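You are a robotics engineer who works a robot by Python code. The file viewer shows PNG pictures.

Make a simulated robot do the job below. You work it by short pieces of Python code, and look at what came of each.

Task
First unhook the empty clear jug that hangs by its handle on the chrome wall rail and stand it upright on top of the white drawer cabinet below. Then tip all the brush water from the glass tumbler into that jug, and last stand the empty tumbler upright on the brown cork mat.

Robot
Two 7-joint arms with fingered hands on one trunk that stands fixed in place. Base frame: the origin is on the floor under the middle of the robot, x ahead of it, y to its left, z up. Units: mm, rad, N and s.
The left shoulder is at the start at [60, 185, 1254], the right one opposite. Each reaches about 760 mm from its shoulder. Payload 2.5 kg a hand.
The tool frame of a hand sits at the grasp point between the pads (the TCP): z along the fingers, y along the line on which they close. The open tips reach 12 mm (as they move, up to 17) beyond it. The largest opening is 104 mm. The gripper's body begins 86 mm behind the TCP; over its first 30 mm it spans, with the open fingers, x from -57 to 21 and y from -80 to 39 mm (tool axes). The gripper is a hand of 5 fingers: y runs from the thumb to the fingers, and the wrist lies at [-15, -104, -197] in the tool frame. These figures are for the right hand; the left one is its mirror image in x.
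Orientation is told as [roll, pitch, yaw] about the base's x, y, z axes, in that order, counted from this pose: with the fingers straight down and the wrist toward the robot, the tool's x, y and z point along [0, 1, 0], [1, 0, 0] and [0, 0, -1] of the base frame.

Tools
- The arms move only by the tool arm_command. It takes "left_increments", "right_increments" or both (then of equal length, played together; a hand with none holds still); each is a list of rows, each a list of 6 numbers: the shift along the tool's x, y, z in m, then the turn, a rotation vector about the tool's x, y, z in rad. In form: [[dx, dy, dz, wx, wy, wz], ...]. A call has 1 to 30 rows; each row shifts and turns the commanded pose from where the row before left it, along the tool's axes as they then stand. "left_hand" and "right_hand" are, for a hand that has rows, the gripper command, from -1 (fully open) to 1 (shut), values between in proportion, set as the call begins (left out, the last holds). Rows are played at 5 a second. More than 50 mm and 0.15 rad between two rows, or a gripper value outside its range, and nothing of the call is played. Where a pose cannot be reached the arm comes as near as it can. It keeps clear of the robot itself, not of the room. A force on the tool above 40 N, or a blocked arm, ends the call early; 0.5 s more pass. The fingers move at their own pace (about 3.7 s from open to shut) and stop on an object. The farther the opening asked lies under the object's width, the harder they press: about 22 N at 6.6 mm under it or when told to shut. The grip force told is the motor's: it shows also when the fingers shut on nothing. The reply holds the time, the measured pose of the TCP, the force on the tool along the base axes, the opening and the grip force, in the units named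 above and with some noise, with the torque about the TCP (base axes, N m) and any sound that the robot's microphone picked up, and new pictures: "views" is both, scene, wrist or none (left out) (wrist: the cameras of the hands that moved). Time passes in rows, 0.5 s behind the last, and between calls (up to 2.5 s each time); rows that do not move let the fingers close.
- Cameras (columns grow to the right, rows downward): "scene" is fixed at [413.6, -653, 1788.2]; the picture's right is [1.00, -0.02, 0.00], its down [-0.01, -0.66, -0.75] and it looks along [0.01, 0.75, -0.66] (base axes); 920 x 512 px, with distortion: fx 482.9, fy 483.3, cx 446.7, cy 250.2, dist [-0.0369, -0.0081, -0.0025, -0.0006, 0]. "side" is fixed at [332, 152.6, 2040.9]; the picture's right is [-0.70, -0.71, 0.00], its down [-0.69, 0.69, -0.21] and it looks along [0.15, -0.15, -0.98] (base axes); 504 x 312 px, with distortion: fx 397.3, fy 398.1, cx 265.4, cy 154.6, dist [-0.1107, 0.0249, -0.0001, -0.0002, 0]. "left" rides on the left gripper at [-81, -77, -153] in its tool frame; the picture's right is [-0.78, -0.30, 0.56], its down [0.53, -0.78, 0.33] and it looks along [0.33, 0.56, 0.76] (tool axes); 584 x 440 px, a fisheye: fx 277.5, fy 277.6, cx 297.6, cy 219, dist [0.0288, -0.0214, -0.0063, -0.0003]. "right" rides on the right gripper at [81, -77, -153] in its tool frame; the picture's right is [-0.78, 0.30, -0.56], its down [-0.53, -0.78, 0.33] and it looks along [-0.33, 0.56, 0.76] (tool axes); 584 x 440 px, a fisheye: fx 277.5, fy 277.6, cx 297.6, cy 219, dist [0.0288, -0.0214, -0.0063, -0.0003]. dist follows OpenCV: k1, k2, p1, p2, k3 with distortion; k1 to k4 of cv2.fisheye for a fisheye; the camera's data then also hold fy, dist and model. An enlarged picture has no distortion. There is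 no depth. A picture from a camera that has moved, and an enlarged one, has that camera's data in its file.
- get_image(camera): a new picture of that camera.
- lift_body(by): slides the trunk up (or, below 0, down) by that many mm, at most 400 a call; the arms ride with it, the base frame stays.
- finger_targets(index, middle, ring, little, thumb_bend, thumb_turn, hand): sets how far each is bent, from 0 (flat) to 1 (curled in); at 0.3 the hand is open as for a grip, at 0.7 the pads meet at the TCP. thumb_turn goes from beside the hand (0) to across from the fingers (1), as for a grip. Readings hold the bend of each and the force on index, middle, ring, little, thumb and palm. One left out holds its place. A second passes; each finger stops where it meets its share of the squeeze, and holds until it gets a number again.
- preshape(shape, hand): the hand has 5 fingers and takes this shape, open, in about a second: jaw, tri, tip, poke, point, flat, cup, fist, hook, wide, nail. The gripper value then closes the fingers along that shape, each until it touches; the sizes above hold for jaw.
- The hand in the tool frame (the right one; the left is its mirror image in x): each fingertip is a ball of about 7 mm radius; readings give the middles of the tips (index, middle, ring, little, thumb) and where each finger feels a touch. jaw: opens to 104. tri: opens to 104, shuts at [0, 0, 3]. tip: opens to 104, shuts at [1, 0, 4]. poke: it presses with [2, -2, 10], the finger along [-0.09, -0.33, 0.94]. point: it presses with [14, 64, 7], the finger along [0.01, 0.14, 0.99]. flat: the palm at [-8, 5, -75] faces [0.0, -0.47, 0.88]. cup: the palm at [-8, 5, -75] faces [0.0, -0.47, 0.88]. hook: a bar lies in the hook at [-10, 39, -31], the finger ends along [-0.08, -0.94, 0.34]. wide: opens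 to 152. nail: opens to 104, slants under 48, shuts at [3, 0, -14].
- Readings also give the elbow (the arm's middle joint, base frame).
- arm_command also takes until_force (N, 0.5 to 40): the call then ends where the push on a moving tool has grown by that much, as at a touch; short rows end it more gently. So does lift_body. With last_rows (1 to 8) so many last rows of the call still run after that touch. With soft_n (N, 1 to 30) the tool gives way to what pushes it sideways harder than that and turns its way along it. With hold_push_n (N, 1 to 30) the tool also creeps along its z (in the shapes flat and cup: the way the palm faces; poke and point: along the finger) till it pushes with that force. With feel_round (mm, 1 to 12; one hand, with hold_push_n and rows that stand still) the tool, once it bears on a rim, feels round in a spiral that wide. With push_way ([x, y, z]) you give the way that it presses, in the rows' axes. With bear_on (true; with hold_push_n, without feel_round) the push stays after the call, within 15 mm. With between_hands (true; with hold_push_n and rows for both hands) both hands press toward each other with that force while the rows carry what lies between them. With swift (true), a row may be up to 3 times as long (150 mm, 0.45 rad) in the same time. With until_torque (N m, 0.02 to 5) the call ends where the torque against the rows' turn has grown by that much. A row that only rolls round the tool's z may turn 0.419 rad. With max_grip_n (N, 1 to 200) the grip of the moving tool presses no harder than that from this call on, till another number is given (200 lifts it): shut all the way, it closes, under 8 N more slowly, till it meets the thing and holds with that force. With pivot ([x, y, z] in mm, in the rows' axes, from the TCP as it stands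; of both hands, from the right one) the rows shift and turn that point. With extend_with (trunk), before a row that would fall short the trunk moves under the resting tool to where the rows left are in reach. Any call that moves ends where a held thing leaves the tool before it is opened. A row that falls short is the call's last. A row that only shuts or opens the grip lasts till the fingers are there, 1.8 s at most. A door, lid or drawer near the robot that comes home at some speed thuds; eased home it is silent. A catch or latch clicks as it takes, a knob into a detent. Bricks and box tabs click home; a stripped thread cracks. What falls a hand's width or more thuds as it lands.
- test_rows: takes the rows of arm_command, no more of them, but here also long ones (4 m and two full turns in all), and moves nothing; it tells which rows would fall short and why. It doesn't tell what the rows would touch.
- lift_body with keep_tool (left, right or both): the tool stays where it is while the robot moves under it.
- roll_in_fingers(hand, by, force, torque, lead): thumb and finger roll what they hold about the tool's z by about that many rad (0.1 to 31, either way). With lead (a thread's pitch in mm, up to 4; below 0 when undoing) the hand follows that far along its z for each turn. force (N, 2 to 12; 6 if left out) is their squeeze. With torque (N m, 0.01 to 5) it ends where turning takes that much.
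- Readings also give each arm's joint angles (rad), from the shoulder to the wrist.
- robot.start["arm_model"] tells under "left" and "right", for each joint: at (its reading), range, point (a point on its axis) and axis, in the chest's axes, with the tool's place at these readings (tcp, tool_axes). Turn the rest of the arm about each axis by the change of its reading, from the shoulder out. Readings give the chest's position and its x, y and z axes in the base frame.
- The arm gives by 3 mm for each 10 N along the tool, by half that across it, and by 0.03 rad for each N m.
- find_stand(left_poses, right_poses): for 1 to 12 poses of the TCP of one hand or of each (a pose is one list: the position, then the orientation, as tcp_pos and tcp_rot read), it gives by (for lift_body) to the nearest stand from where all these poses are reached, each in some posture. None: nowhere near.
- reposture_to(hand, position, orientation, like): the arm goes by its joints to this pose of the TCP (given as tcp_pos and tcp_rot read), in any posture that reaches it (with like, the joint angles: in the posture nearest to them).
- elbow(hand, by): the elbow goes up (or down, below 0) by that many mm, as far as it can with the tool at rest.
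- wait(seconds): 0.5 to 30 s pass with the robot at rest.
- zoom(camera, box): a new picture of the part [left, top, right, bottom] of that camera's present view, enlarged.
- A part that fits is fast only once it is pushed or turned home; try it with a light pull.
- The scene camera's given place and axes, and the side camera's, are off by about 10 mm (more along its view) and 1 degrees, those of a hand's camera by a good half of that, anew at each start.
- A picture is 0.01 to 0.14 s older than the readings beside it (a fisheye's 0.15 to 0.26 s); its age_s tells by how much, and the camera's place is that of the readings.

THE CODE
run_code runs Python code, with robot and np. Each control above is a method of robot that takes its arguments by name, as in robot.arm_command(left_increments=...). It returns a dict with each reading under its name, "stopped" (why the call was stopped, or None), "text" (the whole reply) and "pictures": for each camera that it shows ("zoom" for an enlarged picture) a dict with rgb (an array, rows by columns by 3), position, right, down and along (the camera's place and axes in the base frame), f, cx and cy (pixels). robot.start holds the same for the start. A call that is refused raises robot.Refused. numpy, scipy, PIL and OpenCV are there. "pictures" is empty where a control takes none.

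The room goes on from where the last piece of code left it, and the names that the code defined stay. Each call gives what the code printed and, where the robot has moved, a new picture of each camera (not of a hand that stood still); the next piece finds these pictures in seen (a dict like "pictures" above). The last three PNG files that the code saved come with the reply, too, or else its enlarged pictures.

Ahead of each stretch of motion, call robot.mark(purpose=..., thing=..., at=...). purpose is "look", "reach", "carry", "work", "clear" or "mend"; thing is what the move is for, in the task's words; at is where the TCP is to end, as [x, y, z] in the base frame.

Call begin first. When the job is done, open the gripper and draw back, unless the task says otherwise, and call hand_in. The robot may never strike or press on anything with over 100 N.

Request:
begin()

```text
The code runs in /workdir/runs/start0.
time_s: 0.0
left_tcp_pos: [443.7, 191.3, 1493.3]
left_tcp_rot: [0.0, 0.002, 0.001]
left_contact_force: [0.3, -0.1, 0.5]
left_moment: [0.02, -0.03, 0.01]
left_width: 103.9
left_finger_force: 0.0
left_shape: jaw
left_bend: [0.3, 0.3, 0.3, 0.3, 0.3, 0.97]
left_finger forces: [0.1, 0.0, 0.0, 0.1, 0.0, 0.0]
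left_fingertips: [[-6.0, 58.6, 3.6], [11.0, 58.9, 3.8], [28.2, 60.0, 0.1], [42.9, 56.8, -18.7], [0.5, -59.1, 1.7]]
left_joint angles: [2.48, 0.312, -1.234, 0.585, 1.356, -2.011, 0.267]
left_elbow: [218.0, 249.6, 1463.7]
right_tcp_pos: [413.4, -155.9, 1435.6]
right_tcp_rot: [0.0, -0.001, 0.0]
right_contact_force: [0.5, 0.4, -0.2]
right_moment: [0.01, 0.0, -0.02]
right_width: 103.7
right_finger_force: 0.2
right_shape: jaw
right_bend: [0.3, 0.3, 0.3, 0.3, 0.3, 0.97]
right_finger forces: [0.1, 0.0, 0.0, 0.0, 0.0, 0.0]
right_fingertips: [[5.9, 57.8, 3.0], [-10.6, 59.0, 3.4], [-28.3, 59.0, 0.0], [-42.5, 56.3, -18.6], [0.2, -59.3, 2.4]]
right_joint angles: [2.365, 0.55, -1.227, 1.243, -1.583, 2.011, -2.429]
right_elbow: [225.9, -311.1, 1430.3]
trunk travel left (down, up): [-649.0, 291.0]
chest position: [1.0, 0.2, 1252.7]
chest axes: [[1.0, 0.0, 0.0], [0.0, 1.0, 0.0], [0.0, 0.0, 1.0]]
at 0 s; pictures: scene, right, left, side
```

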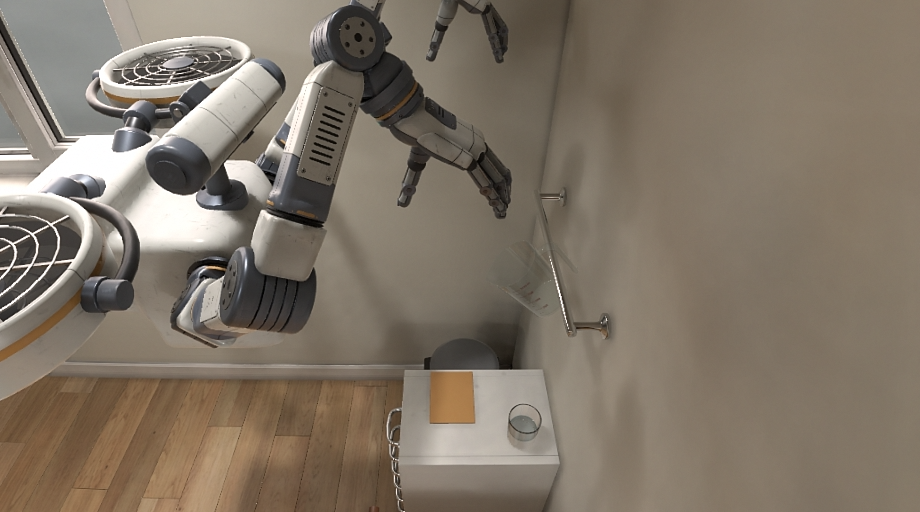

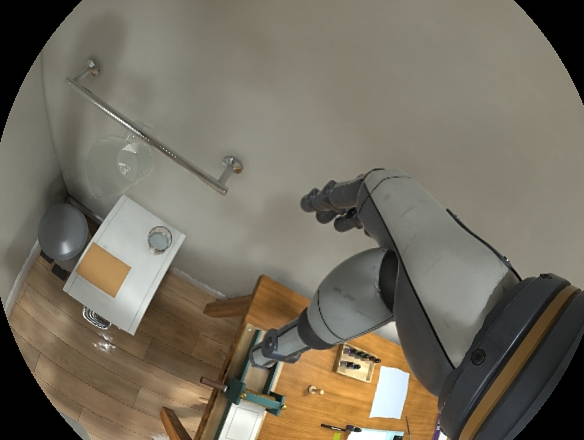

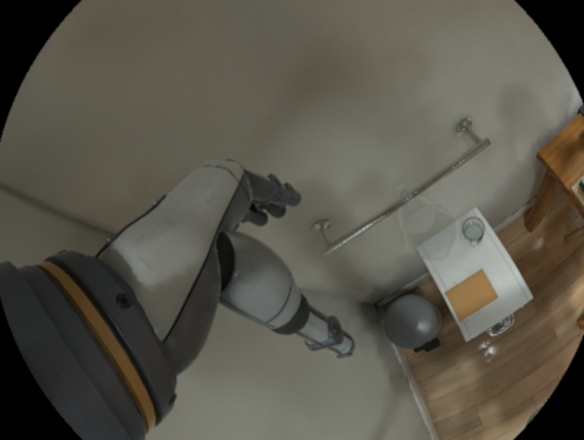

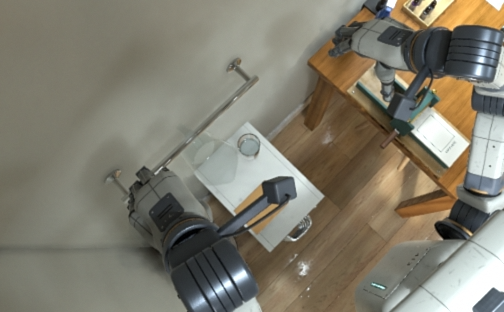

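```python
import json
from PIL import Image
print(robot.start.keys())
print(robot.start['arm_model'])
for k,p in robot.start['pictures'].items():
    print(k,{a:(b if a!='rgb' else b.shape) for a,b in p.items()})
z1=robot.zoom(camera='scene',box=[470,210,610,350])
z2=robot.zoom(camera='right',box=[70,105,180,215])
z3=robot.zoom(camera='left',box=[375,170,485,280])
for z in (z1,z2,z3):
    print({a:(b if a!='rgb' else b.shape) for a,b in z['pictures']['zoom'].items()})
```

```text
dict_keys(['stopped', 'text', 'time_s', 'left_tcp_pos', 'left_tcp_rot', 'left_contact_force', 'left_moment', 'left_width', 'left_finger_force', 'left_shape', 'left_bend', 'left_finger forces', 'left_fingertips', 'left_joint angles', 'left_elbow', 'right_tcp_pos', 'right_tcp_rot', 'right_contact_force', 'right_moment', 'right_width', 'right_finger_force', 'right_shape', 'right_bend', 'right_finger forces', 'right_fingertips', 'right_joint angles', 'right_elbow', 'trunk travel left (down, up)', 'chest position', 'chest axes', 'pictures', 'arm_model'])
{'left': {'at': [2.47994, 0.31329, -1.23342, 0.58381, 1.35664, -2.0101, 0.26773], 'range': [[-1.15192, 2.96706], [-0.40143, 2.56563], [-2.56563, 2.56563], [0.03491, 2.51327], [-2.86234, 2.86234], [-2.00713, 2.00713], [-3.00197, 3.00197]], 'point': [[60.0, 126.2, 0.0], [60.0, 185.0, 0.0], [107.3, 209.9, 60.8], [216.2, 250.2, 211.3], [260.8, 248.8, 284.3], [338.9, 206.8, 437.2], [372.0, 206.7, 393.3]], 'axis': [[0.0, -1.0, 0.0], [-0.789, 0.0, 0.6144], [-0.5845, -0.3081, -0.7506], [0.8072, -0.3149, -0.4993], [-0.4422, 0.2378, -0.8648], [-0.2106, -0.9648, -0.1576], [-0.601, 0.0006, 0.7992]], 'slides': [False, False, False, False, False, False, False], 'tcp': [443.2, 191.6, 239.9], 'tool_axes': [[-0.0008, 1.0, -0.0014], [1.0, 0.0008, -0.001], [-0.001, -0.0014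, -1.0]]}, 'right': {'at': [2.36544, 0.54978, -1.22662, 1.2425, -1.58354, 2.00992, -2.42897], 'range': [[-1.15192, 2.96706], [-0.40143, 2.56563], [-2.56563, 2.56563], [0.03491, 2.51327], [-2.86234, 2.86234], [-2.00713, 2.00713], [-3.00197, 3.00197]], 'point': [[60.0, -126.2, 0.0], [60.0, -185.0, 0.0], [108.4, -227.3, 49.3], [223.3, -310.1, 176.0], [258.2, -275.9, 246.3], [309.6, -171.4, 379.3], [342.7, -171.4, 335.4]], 'axis': [[0.0, -1.0, 0.0], [0.7136, 0.0, -0.7005], [0.5973, -0.5226, 0.6084], [-0.7953, -0.2877, 0.5336], [0.2908, 0.5913, 0.7522], [-0.5218, 0.757, -0.3933], [0.6022, 0.0004, -0.7983]], 'slides': [False, False, False, False, False, False, False], 'tcp': [414.1, -156.3, 182.1], 'tool_axes': [[0.0002, 1.0, 0.0006], [1.0, -0.0002, 0.0005], [0.0005, 0.0006, -1.0]]}}
scene {'position': array([ 413.6, -653. , 1788.2]), 'right': array([ 0.9998, -0.0196,  0.    ]), 'down': array([-0.0128, -0.6564, -0.7543]), 'along': array([ 0.0148,  0.7542, -0.6565]), 'f': 482.9, 'cx': 446.7, 'cy': 250.2, 'fy': 483.3, 'dist': array([-0.0369, -0.0081, -0.0025, -0.0006,  0.    ]), 'model': 'radial', 'age_s': 0.033, 'rgb': (512, 920, 3)}
right {'position': array([ 337.3,  -75.5, 1589.2]), 'right': array([ 0.293 , -0.7778,  0.5561]), 'down': array([-0.7778, -0.5322, -0.3345]), 'along': array([ 0.5561, -0.3344, -0.7609]), 'f': 277.5, 'cx': 297.6, 'cy': 219.0, 'fy': 277.6, 'dist': array([ 0.0288, -0.0214, -0.0063, -0.0003]), 'model': 'fisheye', 'age_s': 0.232, 'rgb': (440, 584, 3)}
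left {'position': array([ 366.2,  108.1, 1647.5]), 'right': array([-0.2962, -0.7771, -0.5552]), 'down': array([-0.7781,  0.5334, -0.3316]), 'along': array([ 0.5539,  0.3338, -0.7628]), 'f': 277.5, 'cx': 297.6, 'cy': 219.0, 'fy': 277.6, 'dist': array([ 0.0288, -0.0214, -0.0063, -0.0003]), 'model': 'fisheye', 'age_s': 0.193, 'rgb': (440, 584, 3)}
side {'position': array([ 332. ,  152.6, 2040.9]), 'right': array([-0.7036, -0.7106,  0.    ]), 'down': array([-0.6941,  0.6873, -0.2139]), 'along': array([ 0.152 , -0.1505, -0.9768]), 'f': 397.3, 'cx': 265.4, 'cy': 154.6, 'fy': 398.1, 'dist': array([-1.107e-01,  2.490e-02, -1.000e-04, -2.000e-04,  0.000e+00]), 'model': 'radial', 'age_s': 0.042, 'rgb': (312, 504, 3)}
{'position': array([ 413.6, -653. , 1788.2]), 'right': array([ 0.9998, -0.0196,  0.    ]), 'down': array([-0.0128, -0.6564, -0.7543]), 'along': array([ 0.0148,  0.7542, -0.6565]), 'f': 1752.0, 'cx': 119.0, 'cy': 145.7, 'age_s': 0.033, 'rgb': (511, 920, 3)}
{'position': array([ 337.3,  -75.5, 1589.2]), 'right': array([ 0.293 , -0.7778,  0.5561]), 'down': array([-0.7778, -0.5322, -0.3345]), 'along': array([ 0.5561, -0.3344, -0.7609]), 'f': 826.2, 'cx': 954.5, 'cy': 537.0, 'age_s': 0.232, 'rgb': (584, 584, 3)}
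{'position': array([ 366.2,  108.1, 1647.5]), 'right': array([-0.2962, -0.7771, -0.5552]), 'down': array([-0.7781,  0.5334, -0.3316]), 'along': array([ 0.5539,  0.3338, -0.7628]), 'f': 1118.8, 'cx': -320.0, 'cy': 262.1, 'age_s': 0.193, 'rgb': (584, 584, 3)}
at 0 s; pictures: 002_zoom.png, 003_zoom.png, 004_zoom.png
```

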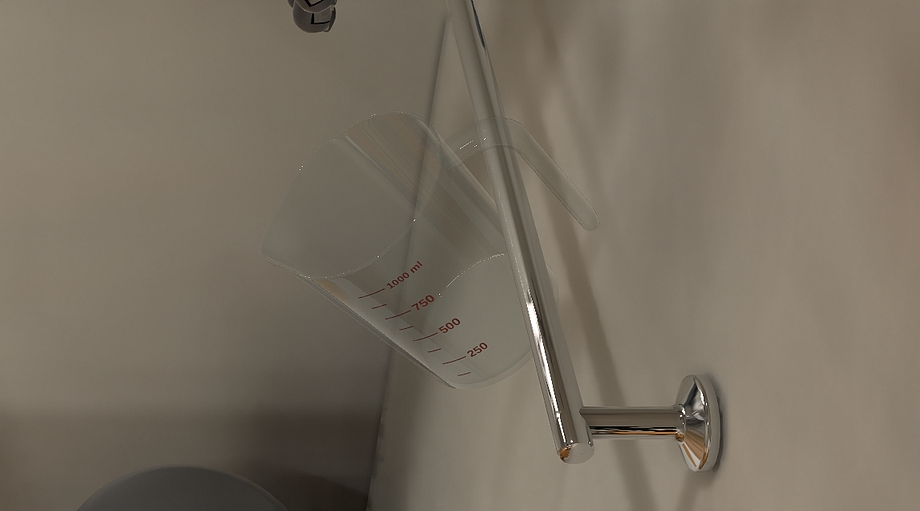

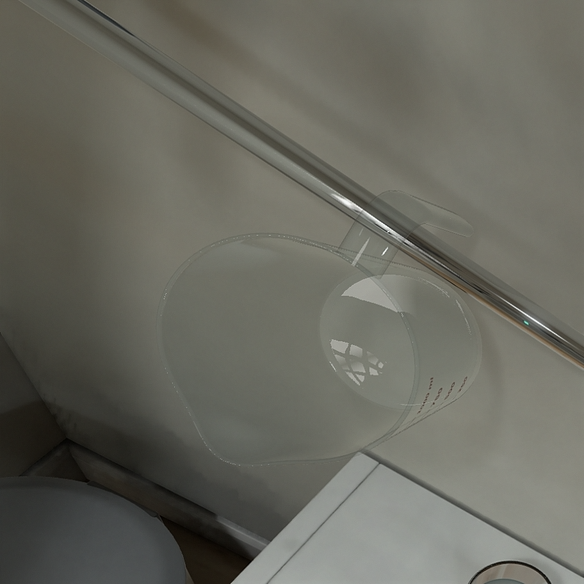

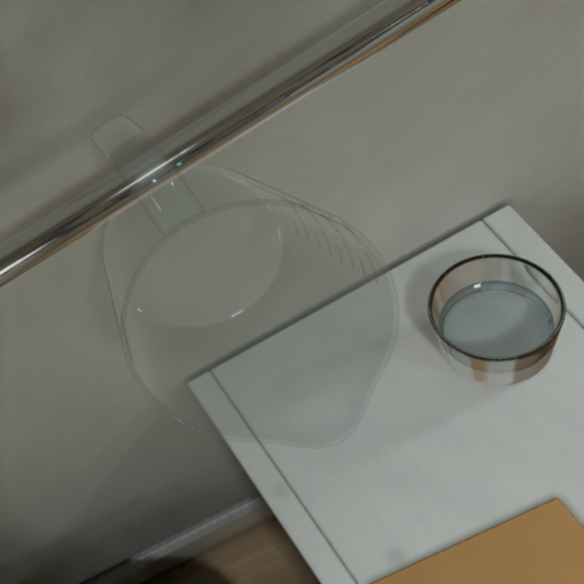

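```python
import cv2
from scipy.spatial.transform import Rotation as Rot
from scipy.optimize import least_squares
np.set_printoptions(precision=3,suppress=True,linewidth=150)
def ray(p,u,v):
    f=p['f'];fy=p.get('fy',f)
    K=np.array([[f,0,p['cx']],[0,fy,p['cy']],[0,0,1.]])
    pt=np.array([[[u,v]]],float)
    m=p.get('model')
    if m=='fisheye': xy=cv2.fisheye.undistortPoints(pt,K,np.array(p['dist'],float))[0,0]
    elif m=='radial': xy=cv2.undistortPoints(pt,K,np.array(p['dist'],float))[0,0]
    else: xy=np.array([(u-p['cx'])/f,(v-p['cy'])/fy])
    d=xy[0]*p['right']+xy[1]*p['down']+p['along']
    return np.array(p['position'],float),d/np.linalg.norm(d)
def proj(p,X):
    X=np.atleast_2d(np.array(X,float))-p['position']
    c=np.stack([X@p['right'],X@p['down'],X@p['along']],1)
    f=p['f'];fy=p.get('fy',f);m=p.get('model')
    if m=='fisheye':
        r=np.hypot(c[:,0],c[:,1]);th=np.arctan2(r,c[:,2]);k=p['dist']
        td=th*(1+k[0]*th**2+k[1]*th**4+k[2]*th**6+k[3]*th**8)
        x=c[:,0]/np.maximum(r,1e-9)*td;y=c[:,1]/np.maximum(r,1e-9)*td
    else:
        x=c[:,0]/c[:,2];y=c[:,1]/c[:,2]
        if m=='radial':
            k1,k2,p1,p2,k3=p['dist'];r2=x*x+y*y;s=1+k1*r2+k2*r2**2+k3*r2**3
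            x,y=x*s+2*p1*x*y+p2*(r2+2*x*x),y*s+p1*(r2+2*y*y)+2*p2*x*y
    return np.stack([f*x+p['cx'],fy*y+p['cy']],1)
def tri(obs):
    A=np.zeros((3,3));b=np.zeros(3);R=[]
    for p,u,v in obs:
        o,d=ray(p,u,v);M=np.eye(3)-np.outer(d,d);A+=M;b+=M@o;R.append((o,M))
    X=np.linalg.solve(A,b)
    return X,np.array([np.linalg.norm(M@(X-o)) for o,M in R])
def onz(p,u,v,z):
    o,d=ray(p,u,v);return o+d*(z-o[2])/d[2]
def Z(cam,box): return robot.zoom(camera=cam,box=box)['pictures']['zoom']
S0=robot.start['pictures']
J_sc=z1['pictures']['zoom'];J_r=z2['pictures']['zoom'];J_l=z3['pictures']['zoom']
C_sc=Z('scene',[370,355,586,475])
C_r=Z('right',[50,190,200,340])
C_l=Z('left',[405,200,550,345])
```

```text
at 0 s; pictures: 005_zoom.png, 006_zoom.png, 007_zoom.png
```

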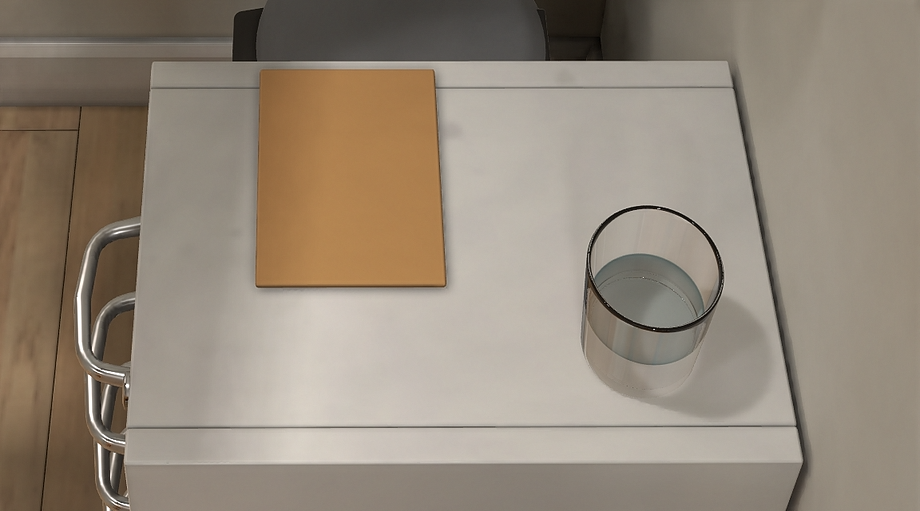

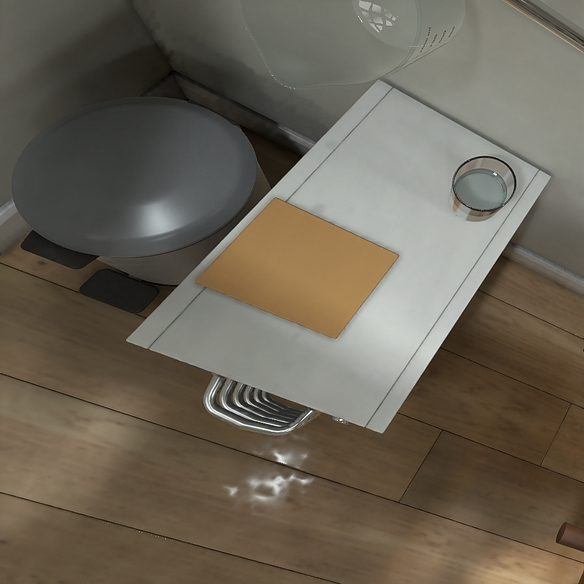

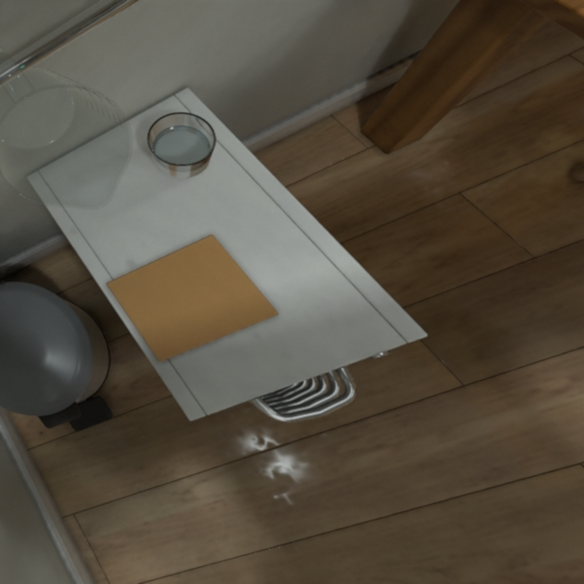

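```python
C_si=Z('side',[150,115,376,255])
J_si=Z('side',[155,115,276,190])
R_si=Z('side',[70,50,320,205])
```

```text
at 0 s; pictures: 008_zoom.png, 009_zoom.png, 010_zoom.png
```

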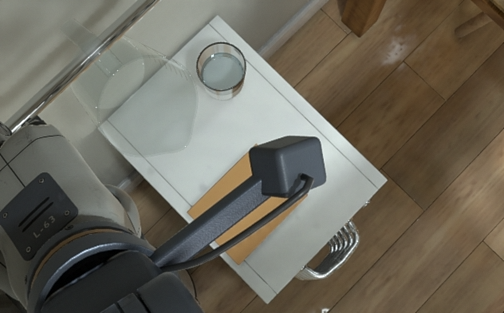

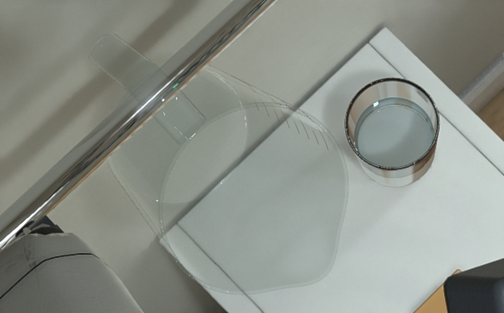

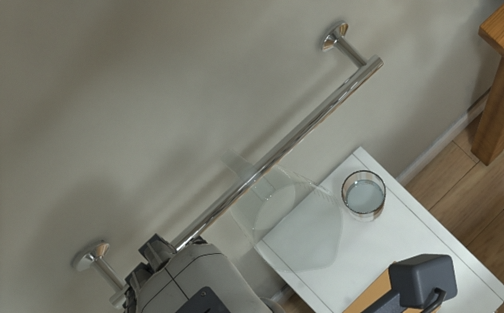

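```python
R_sc=Z('scene',[420,175,726,345])
R_r=Z('right',[55,35,255,215])
R_l=Z('left',[305,100,500,270])
```

```text
at 0 s; pictures: 011_zoom.png, 012_zoom.png, 013_zoom.png
```

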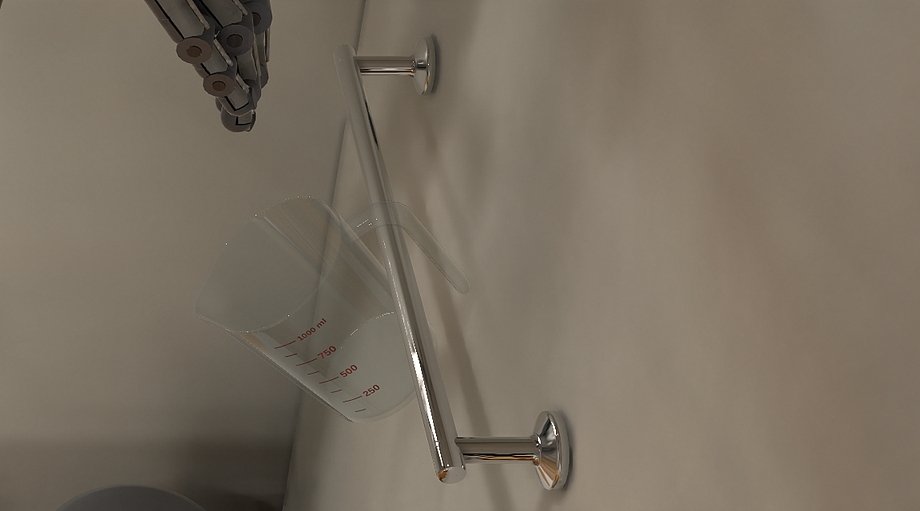

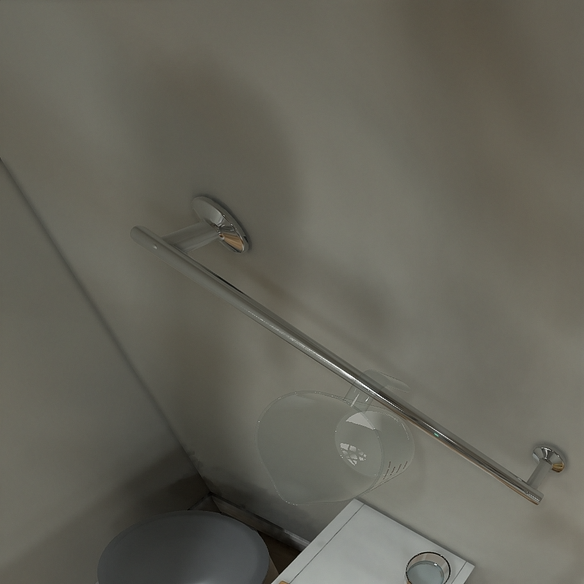

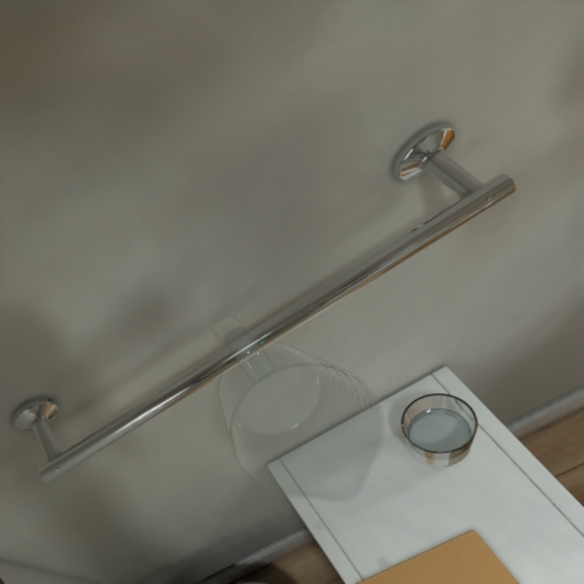

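```python
pts={
'cabFL':[('scene',C_sc,727,61),('right',C_r,379,80),('left',C_l,27,177),('side',C_si,98,126)],
'cabFR':[('scene',C_sc,803,462),('right',C_r,551,176),('left',C_l,187,88),('side',C_si,218,15)],
'cabNR':[('scene',C_sc,125,464),('right',C_r,382,433),('left',C_l,427,336),('side',C_si,387,180)],
'cabNL':[('scene',C_sc,152,62),('right',C_r,126,340),('left',C_l,189,421),('side',C_si,267,304)],
'matFL':[('scene',C_sc,434,69.5),('right',C_r,275,197),('left',C_l,107,284),('side',C_si,188,212)],
'matFR':[('scene',C_sc,445,285),('right',C_r,399,255),('left',C_l,213,235)],
'matNR':[('scene',C_sc,256,285),('right',C_r,335,338),('left',C_l,278,313)],
'matNL':[('scene',C_sc,260,70),('right',C_r,195,281),('left',C_l,159,361),('side',C_si,238,265)],
'railR':[('scene',R_sc,452,475),('right',R_r,539,499),('left',R_l,511,184),('side',R_si,379,61)],
'railL':[('scene',R_sc,343,50),('right',R_r,135,233),('left',R_l,42,474),('side',R_si,113,301)],
'rosR':[('scene',R_sc,556,450),('right',R_r,550,457),('left',R_l,423,150),('side',R_si,335,35)],
'rosL':[('scene',R_sc,430,65),('right',R_r,221,222),('left',R_l,35,412),('side',R_si,90,254)],
}
for k,o in pts.items():
    print(k,*tri([x[1:] for x in o]))
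cams=['scene','side','right','left']
def corr(p,c):
    # c: 3 trans (camera axes, mm), 3 rot (camera axes)
    q=dict(p);Rc=np.stack([p['right'],p['down'],p['along']],1)
    R2=Rc@Rot.from_rotvec(c[3:]).as_matrix()
    q['position']=p['position']+Rc@c[:3];q['right'],q['down'],q['along']=R2.T
    return q
names=list(pts)
X0=np.array([tri([x[1:] for x in pts[k]])[0] for k in names])
sig={'scene':[6,6,10,.01,.01,.01],'side':[6,6,10,.01,.01,.01],'right':[3.5,3.5,5,.006,.006,.006],'left':[3.5,3.5,5,.006,.006,.006]}
def res(v):
    C={c:v[6*i:6*i+6] for i,c in enumerate(cams)};X=v[24:].reshape(-1,3);r=[]
    for c in cams:r+=list(C[c]/sig[c])
    for k,x in zip(names,X):
        s=1.0 if k[:3] in('cab','mat') else 2.5
        for c,p,u,w in pts[k]:
            r+=list((proj(corr(p,C[c]),x)[0]-[u,w])/s)
    r+=list((X[:4,2]-X[:4,2].mean())/.3);r+=list((X[4:8,2]-X[4:8,2].mean())/.3);r+=list((X[8:12,2]-X[8:12,2].mean())/.5)
    return np.array(r)
sol=least_squares(res,np.r_[np.zeros(24),X0.ravel()],x_scale='jac')
CC={c:sol.x[6*i:6*i+6] for i,c in enumerate(cams)}
print(CC,sol.cost)
cov=np.linalg.inv(sol.jac.T@sol.jac);sd=np.sqrt(np.diag(cov))[24:].reshape(-1,3)
for k,x,s in zip(names,sol.x[24:].reshape(-1,3),sd):print(k,x,s)
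```

```text
cabFL [697.124 157.596 625.112] [ 7.754  6.544 13.223  9.554]
cabFR [ 697.589 -117.402  622.577] [ 5.567  5.757 11.462 11.39 ]
cabNR [ 302.205 -116.344  635.425] [ 5.389  6.379 14.504 11.915]
cabNL [302.178 157.629 636.033] [ 7.844  5.938 15.477 13.366]
matFL [492.548 147.507 636.49 ] [ 9.454  6.954 15.222 12.732]
matFR [493.724 -13.71  645.935] [ 5.725 10.329  8.729]
matNR [378.637 -13.801 651.39 ] [ 5.193 11.005  8.306]
matNL [376.332 147.557 639.318] [ 7.532  6.186 15.876 13.476]
railR [ 634.723 -118.567 1123.198] [ 9.237  3.436  9.729 10.083]
railL [ 636.954  319.562 1124.038] [12.576  7.399 12.382  6.666]
rosR [ 701.058 -101.65  1123.904] [ 8.892  3.38   7.373 10.191]
rosL [ 704.508  302.329 1121.102] [13.324  8.339 13.253 10.38 ]
{'scene': array([-6.887,  0.482,  6.625, -0.005, -0.005, -0.015]), 'side': array([ 0.964, -3.353,  4.992,  0.007,  0.003, -0.004]), 'right': array([ 3.588,  0.849,  5.967, -0.004, -0.001, -0.009]), 'left': array([-4.46 ,  2.307,  0.501,  0.003, -0.004,  0.009])} 17.148455213313618
cabFL [694.106 154.236 626.152] [ 6.354  5.23  13.904]
cabFR [ 695.305 -120.252  626.072] [ 6.262  4.249 13.899]
cabNR [ 301.444 -120.837  626.13 ] [ 4.201  4.138 13.895]
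cabNL [300.715 154.329 626.09 ] [ 4.323  5.09  13.906]
matFL [491.957 144.33  631.224] [ 4.667  4.982 13.835]
matFR [492.075 -12.457 631.213] [ 4.564  4.149 13.829]
matNR [375.457 -12.189 631.21 ] [ 4.16   4.13  13.829]
matNL [374.995 144.212 631.209] [ 4.259  4.959 13.836]
railR [ 631.593 -120.839 1125.922] [4.548 3.419 6.674]
railL [ 631.541  314.811 1125.945] [4.865 5.378 6.692]
rosR [ 697.704 -102.612 1125.98 ] [5.163 3.447 6.677]
rosL [ 697.704  296.245 1125.893] [5.45  5.257 6.692]
at 0 s; pictures: none, as the robot has not moved
```

```python
for nm,c,p,L in [('r','right',C_r,[(400,500),(441,430),(540,466),(571,404)]),('l','left',C_l,[(463,385),(461,195),(531,257),(76,513),(331,116)]),('si','side',C_si,[(445,100),(481,242),(404,62)]),('sc','scene',C_sc,[(79,129)])]:
    for u,v in L:
        X=onz(corr(p,CC[c]),u,v,0);print(nm,u,v,X,proj(corr(S0['scene'],CC['scene']),X),proj(corr(S0['side'],CC['side']),X))
F_sc=Z('scene',[370,150,532,240])
F_sc2=Z('scene',[390,0,552,90])
F_si=Z('side',[290,10,451,110])
def Rbase(rot):
    return Rot.from_euler('xyz',rot).as_matrix()@np.array([[0,1,0],[1,0,0],[0,0,-1.]])
st=robot.start
for h,ims in(('right',[('scene',F_sc),('side',F_si)]),('left',[('scene',F_sc2)])):
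    T=np.array(st[h+'_tcp_pos'])+np.array(st[h+'_fingertips'])@Rbase(st[h+'_tcp_rot']).T
    for c,p in ims: print(h,c,proj(corr(p,CC[c]),T))
```

```text
r 400 500 [ 180.943 -247.155    0.   ] [[369.575 591.978]] [[340.098 210.298]]
r 441 430 [ 314.809 -244.73     0.   ] [[412.238 591.233]] [[321.065 192.157]]
r 540 466 [ 317.15  -474.811    0.   ] [[409.627 682.512]] [[350.808 161.199]]
r 571 404 [ 455.07  -474.748    0.   ] [[458.368 682.263]] [[331.89  143.046]]
l 463 385 [ 177.266 -251.367    0.   ] [[368.264 593.498]] [[341.175 210.226]]
l 461 195 [ 453.013 -478.057    0.   ] [[457.663 683.701]] [[332.595 142.892]]
l 531 257 [ 320.562 -476.282    0.   ] [[410.811 683.15 ]] [[350.525 160.554]]
l 76 513 [171.524 494.115   0.   ] [[386.297 388.496]] [[237.037 318.022]]
l 331 116 [ 687.994 -428.986    0.   ] [[538.229 661.371]] [[294.642 118.796]]
si 445 100 [ 322.805 -478.943    0.   ] [[411.566 684.303]] [[350.555 159.91 ]]
si 481 242 [  37.178 -292.18     0.   ] [[321.481 608.045]] [[366.319 224.04 ]]
si 404 62 [ 455.898 -477.211    0.   ] [[458.678 683.325]] [[332.093 142.623]]
sc 79 129 [173.796 507.608   0.   ] [[387.104 385.74 ]] [[234.731 319.661]]
right scene [[700.552 274.086]
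 [711.926 319.633]
 [719.956 356.129]
 [719.444 324.7  ]
 [169.755 285.781]]
right side [[135.471 146.735]
 [153.949 126.726]
 [176.669 103.551]
 [205.068  73.103]
 [299.826 281.114]]
left scene [[611.754 325.514]
 [607.862 306.517]
 [607.554 275.175]
 [598.08  197.322]
 [226.722 308.786]]
at 0 s; pictures: 014_zoom.png, 015_zoom.png, 016_zoom.png
```

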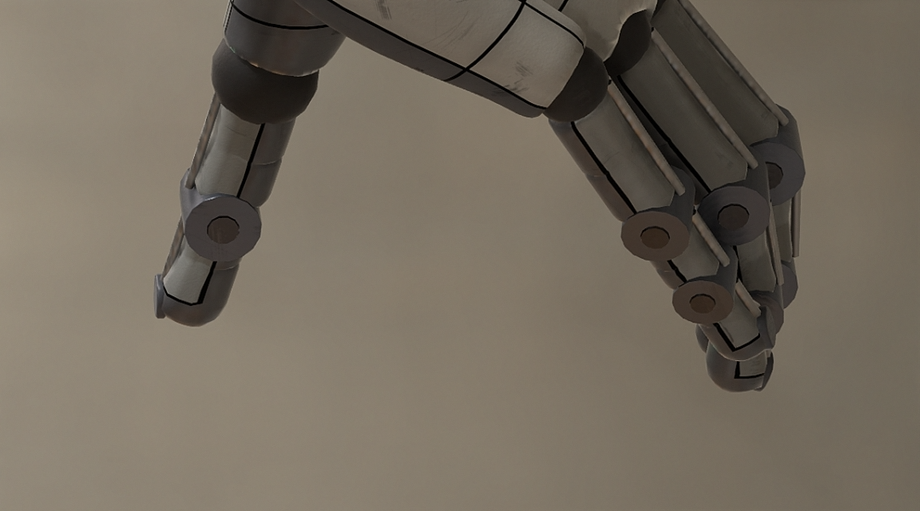

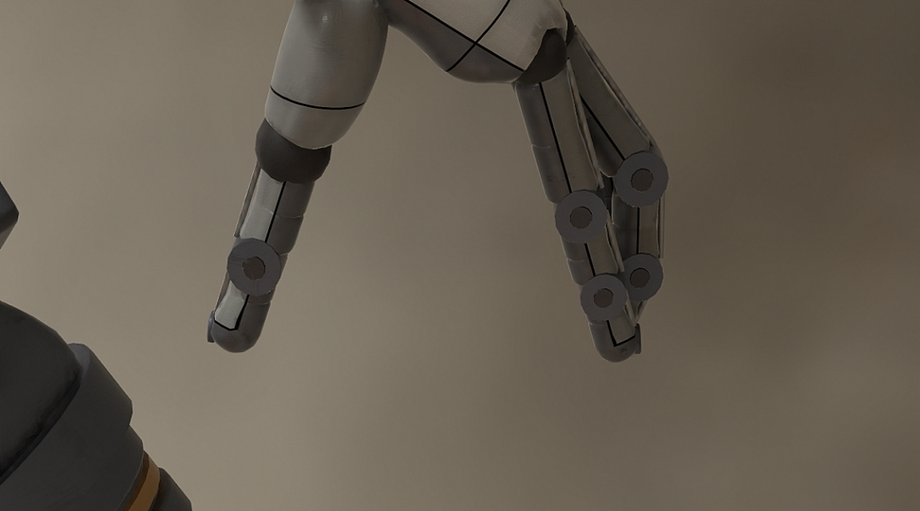

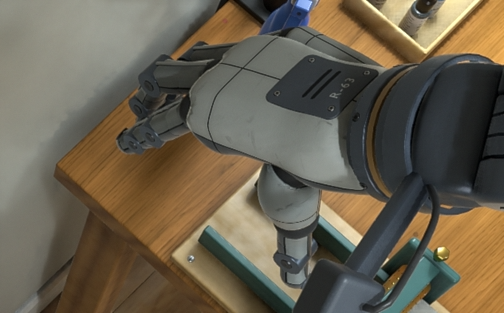

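```python
pts['fl1']=[('right',C_r,400,500),('left',C_l,463,385)]
pts['fl2']=[('right',C_r,540,466),('left',C_l,531,257),('side',C_si,445,100)]
pts['fl3']=[('right',C_r,571,404),('left',C_l,461,195),('side',C_si,404,62)]
pts['fl4']=[('scene',C_sc,79,129),('left',C_l,76,513)]
def tips(st,h): return np.array(st[h+'_tcp_pos'])+np.array(st[h+'_fingertips'])@Rbase(st[h+'_tcp_rot']).T
TR=tips(st,'right');TL=tips(st,'left')
known=[('scene',F_sc,TR[4],190,295,5),('scene',F_sc,TR[2],737,361,5),('scene',F_sc,TR[3],735,330,6),('scene',F_sc2,TL[4],237,327,4),('scene',F_sc2,TL[0],616,338,4),('side',F_si,TR[0],129,143,3),('side',F_si,TR[4],295,276,3)]
names=list(pts)
X0=np.array([tri([x[1:] for x in pts[k]])[0] for k in names])
def res(v):
    C={c:v[6*i:6*i+6] for i,c in enumerate(cams)};X=v[24:].reshape(-1,3);r=[]
    for c in cams:r+=list(C[c]/sig[c])
    for k,x in zip(names,X):
        s=1.0 if k[:3] in('cab','mat') else (1.5 if k[:2]=='fl' else 2.5)
        for c,p,u,w in pts[k]:
            r+=list((proj(corr(p,C[c]),x)[0]-[u,w])/s)
        if k[:2]=='fl': r.append(x[2]/1.)
    for c,p,x,u,w,s in known: r+=list((proj(corr(p,C[c]),x)[0]-[u,w])/s)
    r+=list((X[:4,2]-X[:4,2].mean())/.3);r+=list((X[4:8,2]-X[4:8,2].mean())/.3);r+=list((X[8:12,2]-X[8:12,2].mean())/.5)
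    return np.array(r)
sol=least_squares(res,np.r_[np.zeros(24),X0.ravel()],x_scale='jac')
CC={c:sol.x[6*i:6*i+6] for i,c in enumerate(cams)}
print(CC,sol.cost,len(sol.fun)-len(sol.x))
cov=np.linalg.inv(sol.jac.T@sol.jac);sd=np.sqrt(np.diag(cov))[24:].reshape(-1,3)
for k,x,s in zip(names,sol.x[24:].reshape(-1,3),sd):print(k,x,s)
for c,p,x,u,w,s in known: print(proj(corr(p,CC[c]),x)[0]-[u,w])
def enh(p,name,box=None,s=2,k=3,grid=50):
    a=p['rgb'].astype(np.float32)
    b=cv2.GaussianBlur(a,(0,0),12);a2=cv2.GaussianBlur(a,(0,0),0.7)
    e=np.clip(120+(b-b.mean())*.5+(a2-b)*k,0,255).astype(np.uint8)
    if box is None: box=[0,0,a.shape[1],a.shape[0]]
    e=cv2.resize(e[box[1]:box[3],box[0]:box[2]],None,fx=s,fy=s,interpolation=cv2.INTER_CUBIC)
    if name: Image.fromarray(e).save(name)
    return e
enh(J_sc,'a.png',[240,90,640,410],2.5,6);enh(J_r,'b.png',[140,160,520,490],2.5,6);enh(J_l,'c.png',[60,100,420,470],2.5,6)
```

```text
{'scene': array([-11.484,  -0.689,  -1.795,  -0.005,  -0.004,  -0.012]), 'side': array([ 1.905, -2.888, -2.691,  0.003,  0.002,  0.   ]), 'right': array([ 3.747,  1.903,  2.574, -0.006, -0.003, -0.007]), 'left': array([-6.469,  4.431, -3.647,  0.003, -0.005,  0.014])} 24.276712771691813 94
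cabFL [694.251 159.195 614.827] [3.018 3.288 4.075]
cabFR [ 694.719 -119.181  614.734] [2.901 2.881 4.072]
cabNR [ 295.257 -118.588  614.799] [2.579 2.795 4.063]
cabNL [295.246 160.542 614.771] [2.663 3.178 4.069]
matFL [489.205 149.68  620.283] [2.631 3.136 4.036]
matFR [488.915  -9.347 620.27 ] [2.557 2.868 4.035]
matNR [370.645  -8.733 620.27 ] [2.528 2.855 4.033]
matNL [370.592 149.929 620.269] [2.592 3.118 4.035]
railR [ 629.934 -120.576 1123.508] [1.861 2.117 2.371]
railL [ 631.387  319.827 1123.553] [2.199 3.269 2.396]
rosR [ 696.834 -102.391 1123.563] [2.07  2.191 2.377]
rosL [ 698.178  300.794 1123.501] [2.386 3.25  2.397]
fl1 [ 171.794 -244.213    0.009] [4.469 4.872 1.   ]
fl2 [ 312.795 -469.962   -0.02 ] [4.543 5.142 1.   ]
fl3 [ 446.87  -471.517    0.003] [4.591 5.19  1.   ]
fl4 [168.482 505.175   0.069] [4.81  5.058 0.999]
[ 0.349 -0.72 ]
[-3.221  1.637]
[-1.09   2.028]
[-0.205 -4.671]
[2.052 0.131]
[1.835 0.704]
[-1.285  0.086]
at 0 s; pictures: a.png, b.png, c.png
```

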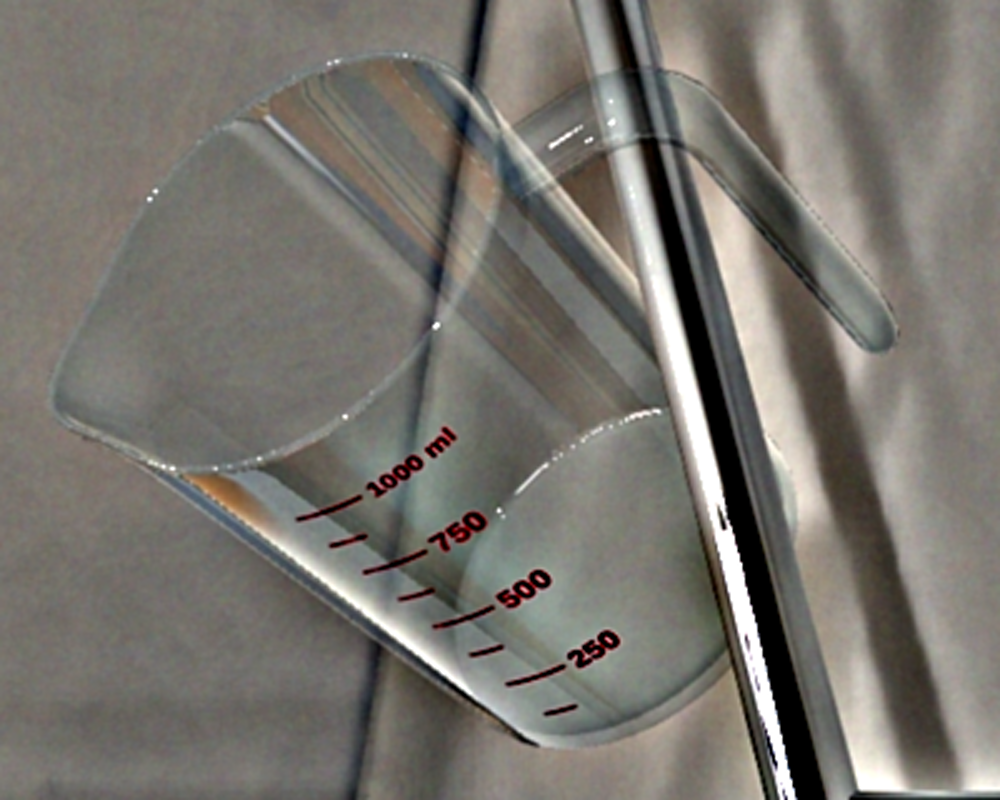

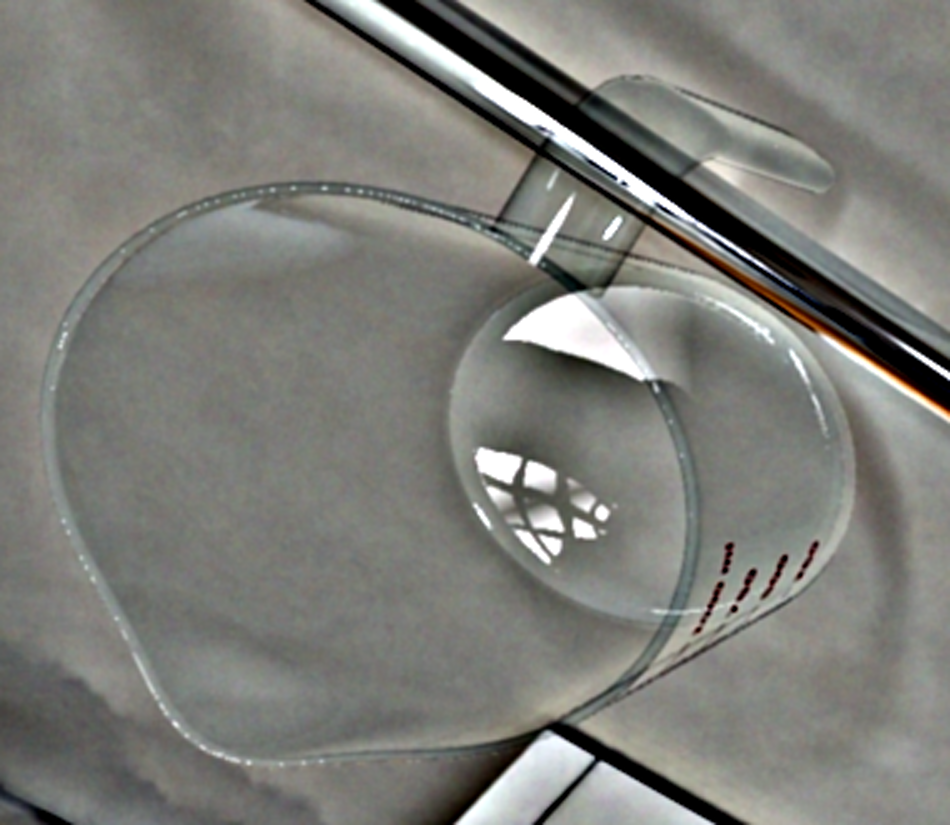

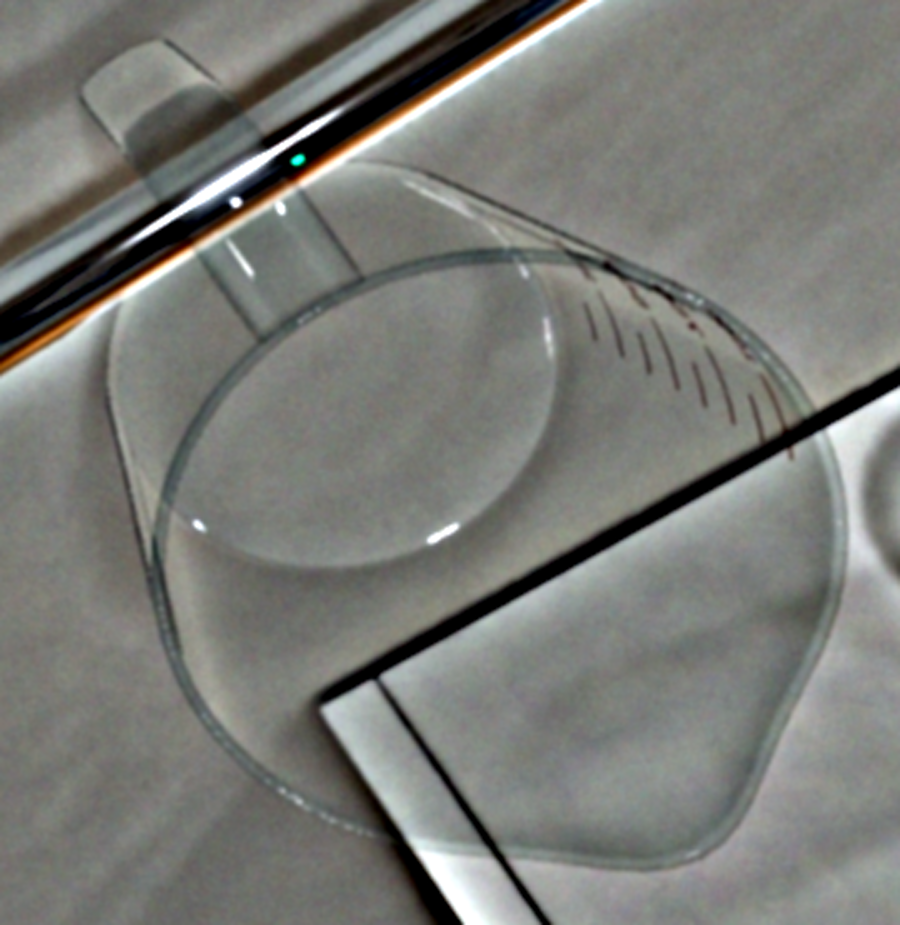

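```python
def un(L,off,s): return [((u+.5)/s-.5+off[0],(v+.5)/s-.5+off[1]) for u,v in L]
Jsc,Jr,Jl,Jsi=corr(J_sc,CC['scene']),corr(J_r,CC['right']),corr(J_l,CC['left']),corr(J_si,CC['side'])
rim=[(Jsc,un([(220,125),(265,97),(335,62),(405,55),(460,75),(497,130),(498,200),(475,265),(437,326),(395,375),(345,417),(280,450),(220,468)],(240,90),2.5)),
(Jr,un([(42,420),(60,335),(105,262),(185,207),(300,182),(400,193),(480,218),(560,265),(620,325),(670,400),(697,480),(698,560),(678,630),(635,685),(570,722)],(140,160),2.5)),
(Jl,un([(150,560),(165,470),(205,395),(270,330),(360,277),(450,252),(540,248),(620,262),(700,295),(770,345),(820,415),(846,500),(842,590),(160,640),(200,725),(280,795)],(60,100),2.5))]
bot=[(Jsc,un([(500,515),(550,460),(610,422),(660,410),(795,510),(720,665),(650,724),(570,744),(460,600)],(240,90),2.5)),
(Jr,un([(450,420),(470,345),(530,300),(630,287),(720,303),(795,348),(850,480),(838,550),(800,593),(490,530),(560,590),(660,618)],(140,160),2.5)),
(Jl,un([(558,370),(530,460),(445,540),(340,568),(250,555),(198,527),(110,380),(122,300),(400,170),(525,265)],(60,100),2.5))]
def circ_res(obs,c,n,r):
    out=[]
    for p,L in obs:
        for u,v in L:
            o,d=ray(p,u,v);X=o+d*((c-o)@n)/(d@n);out.append(np.linalg.norm(X-c)-r)
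    return out
def axis(a,b): 
    n=np.array([-np.sin(a),b,np.cos(a)]);return n/np.linalg.norm(n)
def jr(v):
    n=axis(v[3],v[4]);return np.array(circ_res(rim,v[:3],n,v[5])+circ_res(bot,v[:3]-n*v[7],n,v[6]))
s=least_squares(jr,[560,100,1080,.7,0,60,45,140]);print(s.x,np.std(s.fun),np.degrees(s.x[3]))
JV=s.x.copy();jn=axis(*JV[3:5]);jc=JV[:3];print('bottom',jc-jn*JV[7])
def ony(p,u,v,y):
    o,d=ray(p,u,v);return o+d*(y-o[1])/d[1]
jh=np.cross([0,1,0],jn);jh/=np.linalg.norm(jh)
print('handle tip',tri([(Jsc,*un([(880,335)],(240,90),2.5)[0]),(Jr,*un([(815,165)],(140,160),2.5)[0]),(Jl,*un([(122,60)],(60,100),2.5)[0]),(Jsi,102,43)]))
print('spout',tri([(Jsc,*un([(52,395)],(240,90),2.5)[0]),(Jr,*un([(205,750)],(140,160),2.5)[0]),(Jl,*un([(705,855)],(60,100),2.5)[0]),(Jsi,328,277)]))
for q in un([(515,165),(565,130),(620,105),(660,102),(700,117),(750,175),(810,250),(880,335)],(240,90),2.5):
    X=ony(Jsc,*q,jc[1]);print(X,(X-jc)@jh,(X-jc)@jn)
X=np.array([630.7,jc[1],1123.5]);print('rail',(X-jc)@jh,(X-jc)@jn)
T_sc=Z('scene',[470,395,578,455]);T_r=Z('right',[135,215,185,265]);T_l=Z('left',[448,205,498,255]);T_si=Z('side',[216,127,281,167])
def up(p,s): return cv2.resize(p['rgb'],None,fx=s,fy=s,interpolation=cv2.INTER_CUBIC)
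Image.fromarray(T_sc['rgb']).save('a.png');Image.fromarray(np.hstack([T_r['rgb'],T_l['rgb']])).save('b.png');Image.fromarray(T_si['rgb']).save('c.png')
```

```text
[ 551.203   98.536 1091.071    0.711    0.002   59.371   48.394  142.987] 1.3902007379553873 40.7614806570353
bottom [644.56   98.191 982.768]
handle tip (array([ 696.739,   97.486, 1066.574]), array([1.737, 2.697, 2.189, 1.269]))
spout (array([ 496.864,   98.565, 1045.394]), array([1.846, 0.784, 0.638, 1.784]))
[ 600.882   98.536 1120.416] 56.788448865357914 -10.208868693738095
[ 610.953   98.536 1131.123] 71.40719866093531 -8.675198790799886
[ 622.463   98.536 1138.676] 85.05709564270414 -10.469019838271176
[ 631.455   98.536 1139.571] 92.45233280796626 -15.66239072954343
[ 641.296   98.536 1135.037] 96.94544413485991 -25.52132632689583
[ 655.679   98.536 1117.265] 96.23597619420485 -48.37338920826339
[ 673.697   98.536 1093.649] 94.46456736600727 -78.02560005285008
[ 695.29    98.536 1065.976] 92.75131391691106 -113.08378696104673
rail 81.38717537449106 -27.341857422071108
at 0 s; pictures: a.png, b.png, c.png
```

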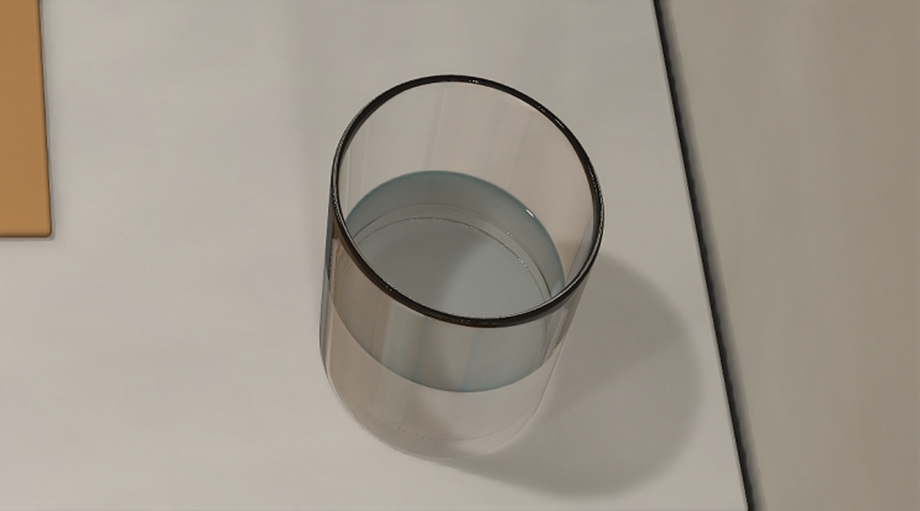

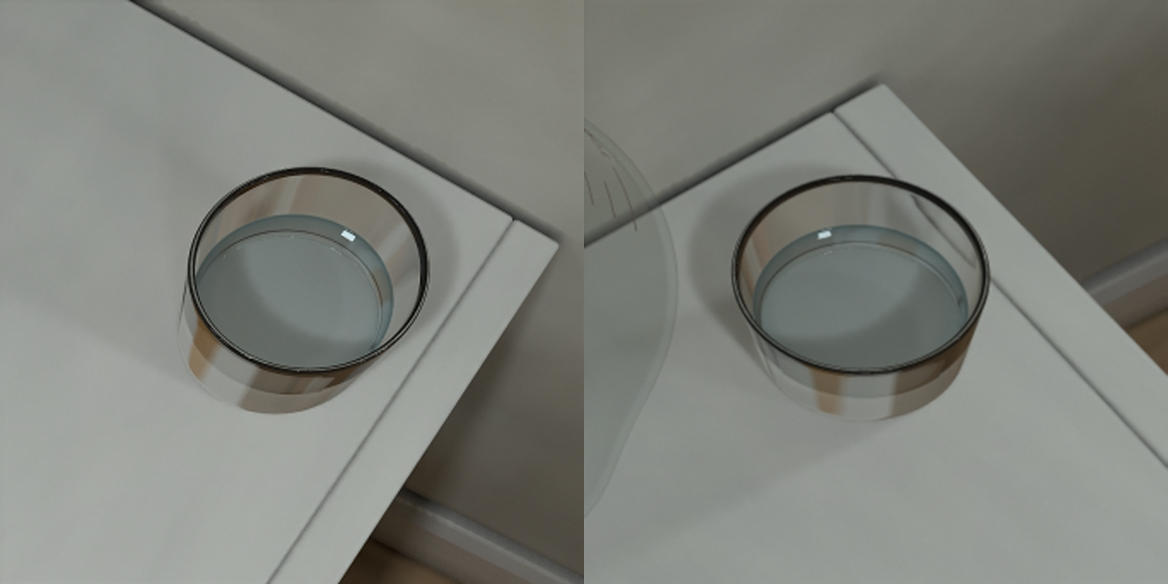

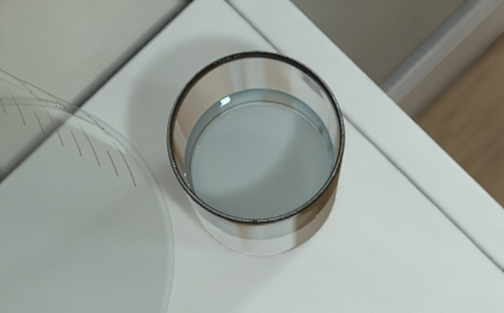

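```python
Tsc,Tr,Tl,Tsi=corr(T_sc,CC['scene']),corr(T_r,CC['right']),corr(T_l,CC['left']),corr(T_si,CC['side'])
trim=[(Tsc,[(331,185),(450,74),(604,215),(485,328),(365,104),(560,117),(570,296),(375,283)]),(Tr,[(187,272),(310,167),(430,268),(305,373)]),(Tl,[(731-584,272),(860-584,175),(991-584,275),(860-584,376)]),(Tsi,[(167,138),(255,51),(345,135),(255,223)])]
zz=np.array([0,0,1.])
s=least_squares(lambda v:circ_res(trim,v[:3],zz,v[3]),[600,-50,700,40]);print(s.x,np.std(s.fun));TV=s.x.copy()
tb=[(Tsc,[(450,458),(328,380),(365,432),(520,430)]),(Tr,[(275,414),(178,335),(210,390)]),(Tl,[(862-584,420),(790-584,398),(930-584,398)]),(Tsi,[(262,256),(215,240),(310,240)])]
s=least_squares(lambda v:circ_res(tb,np.r_[TV[:2],v[0]],zz,v[1]),[615,38]);print('bottom',s.x,np.std(s.fun))
tw=[(Tsc,[(435,170),(465,392),(565,285),(345,220)]),(Tr,[(295,214),(394,300),(290,395)]),(Tl,[(860-584,225),(754-584,308),(969-584,310)]),(Tsi,[(258,88),(334,160),(185,165)])]
s=least_squares(lambda v:circ_res(tw,np.r_[TV[:2],v[0]],zz,v[1]),[640,38]);print('water',s.x,np.std(s.fun))
a=Z('scene',[130,0,600,360]);b=Z('scene',[0,100,460,420])
```

```text
[606.384 -46.641 707.37   40.068] 0.45720460984765
bottom [617.126  35.175] 0.8768860044569873
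water [659.229  35.321] 0.8981224974795836
at 0 s; pictures: 021_zoom.png, 022_zoom.png
```

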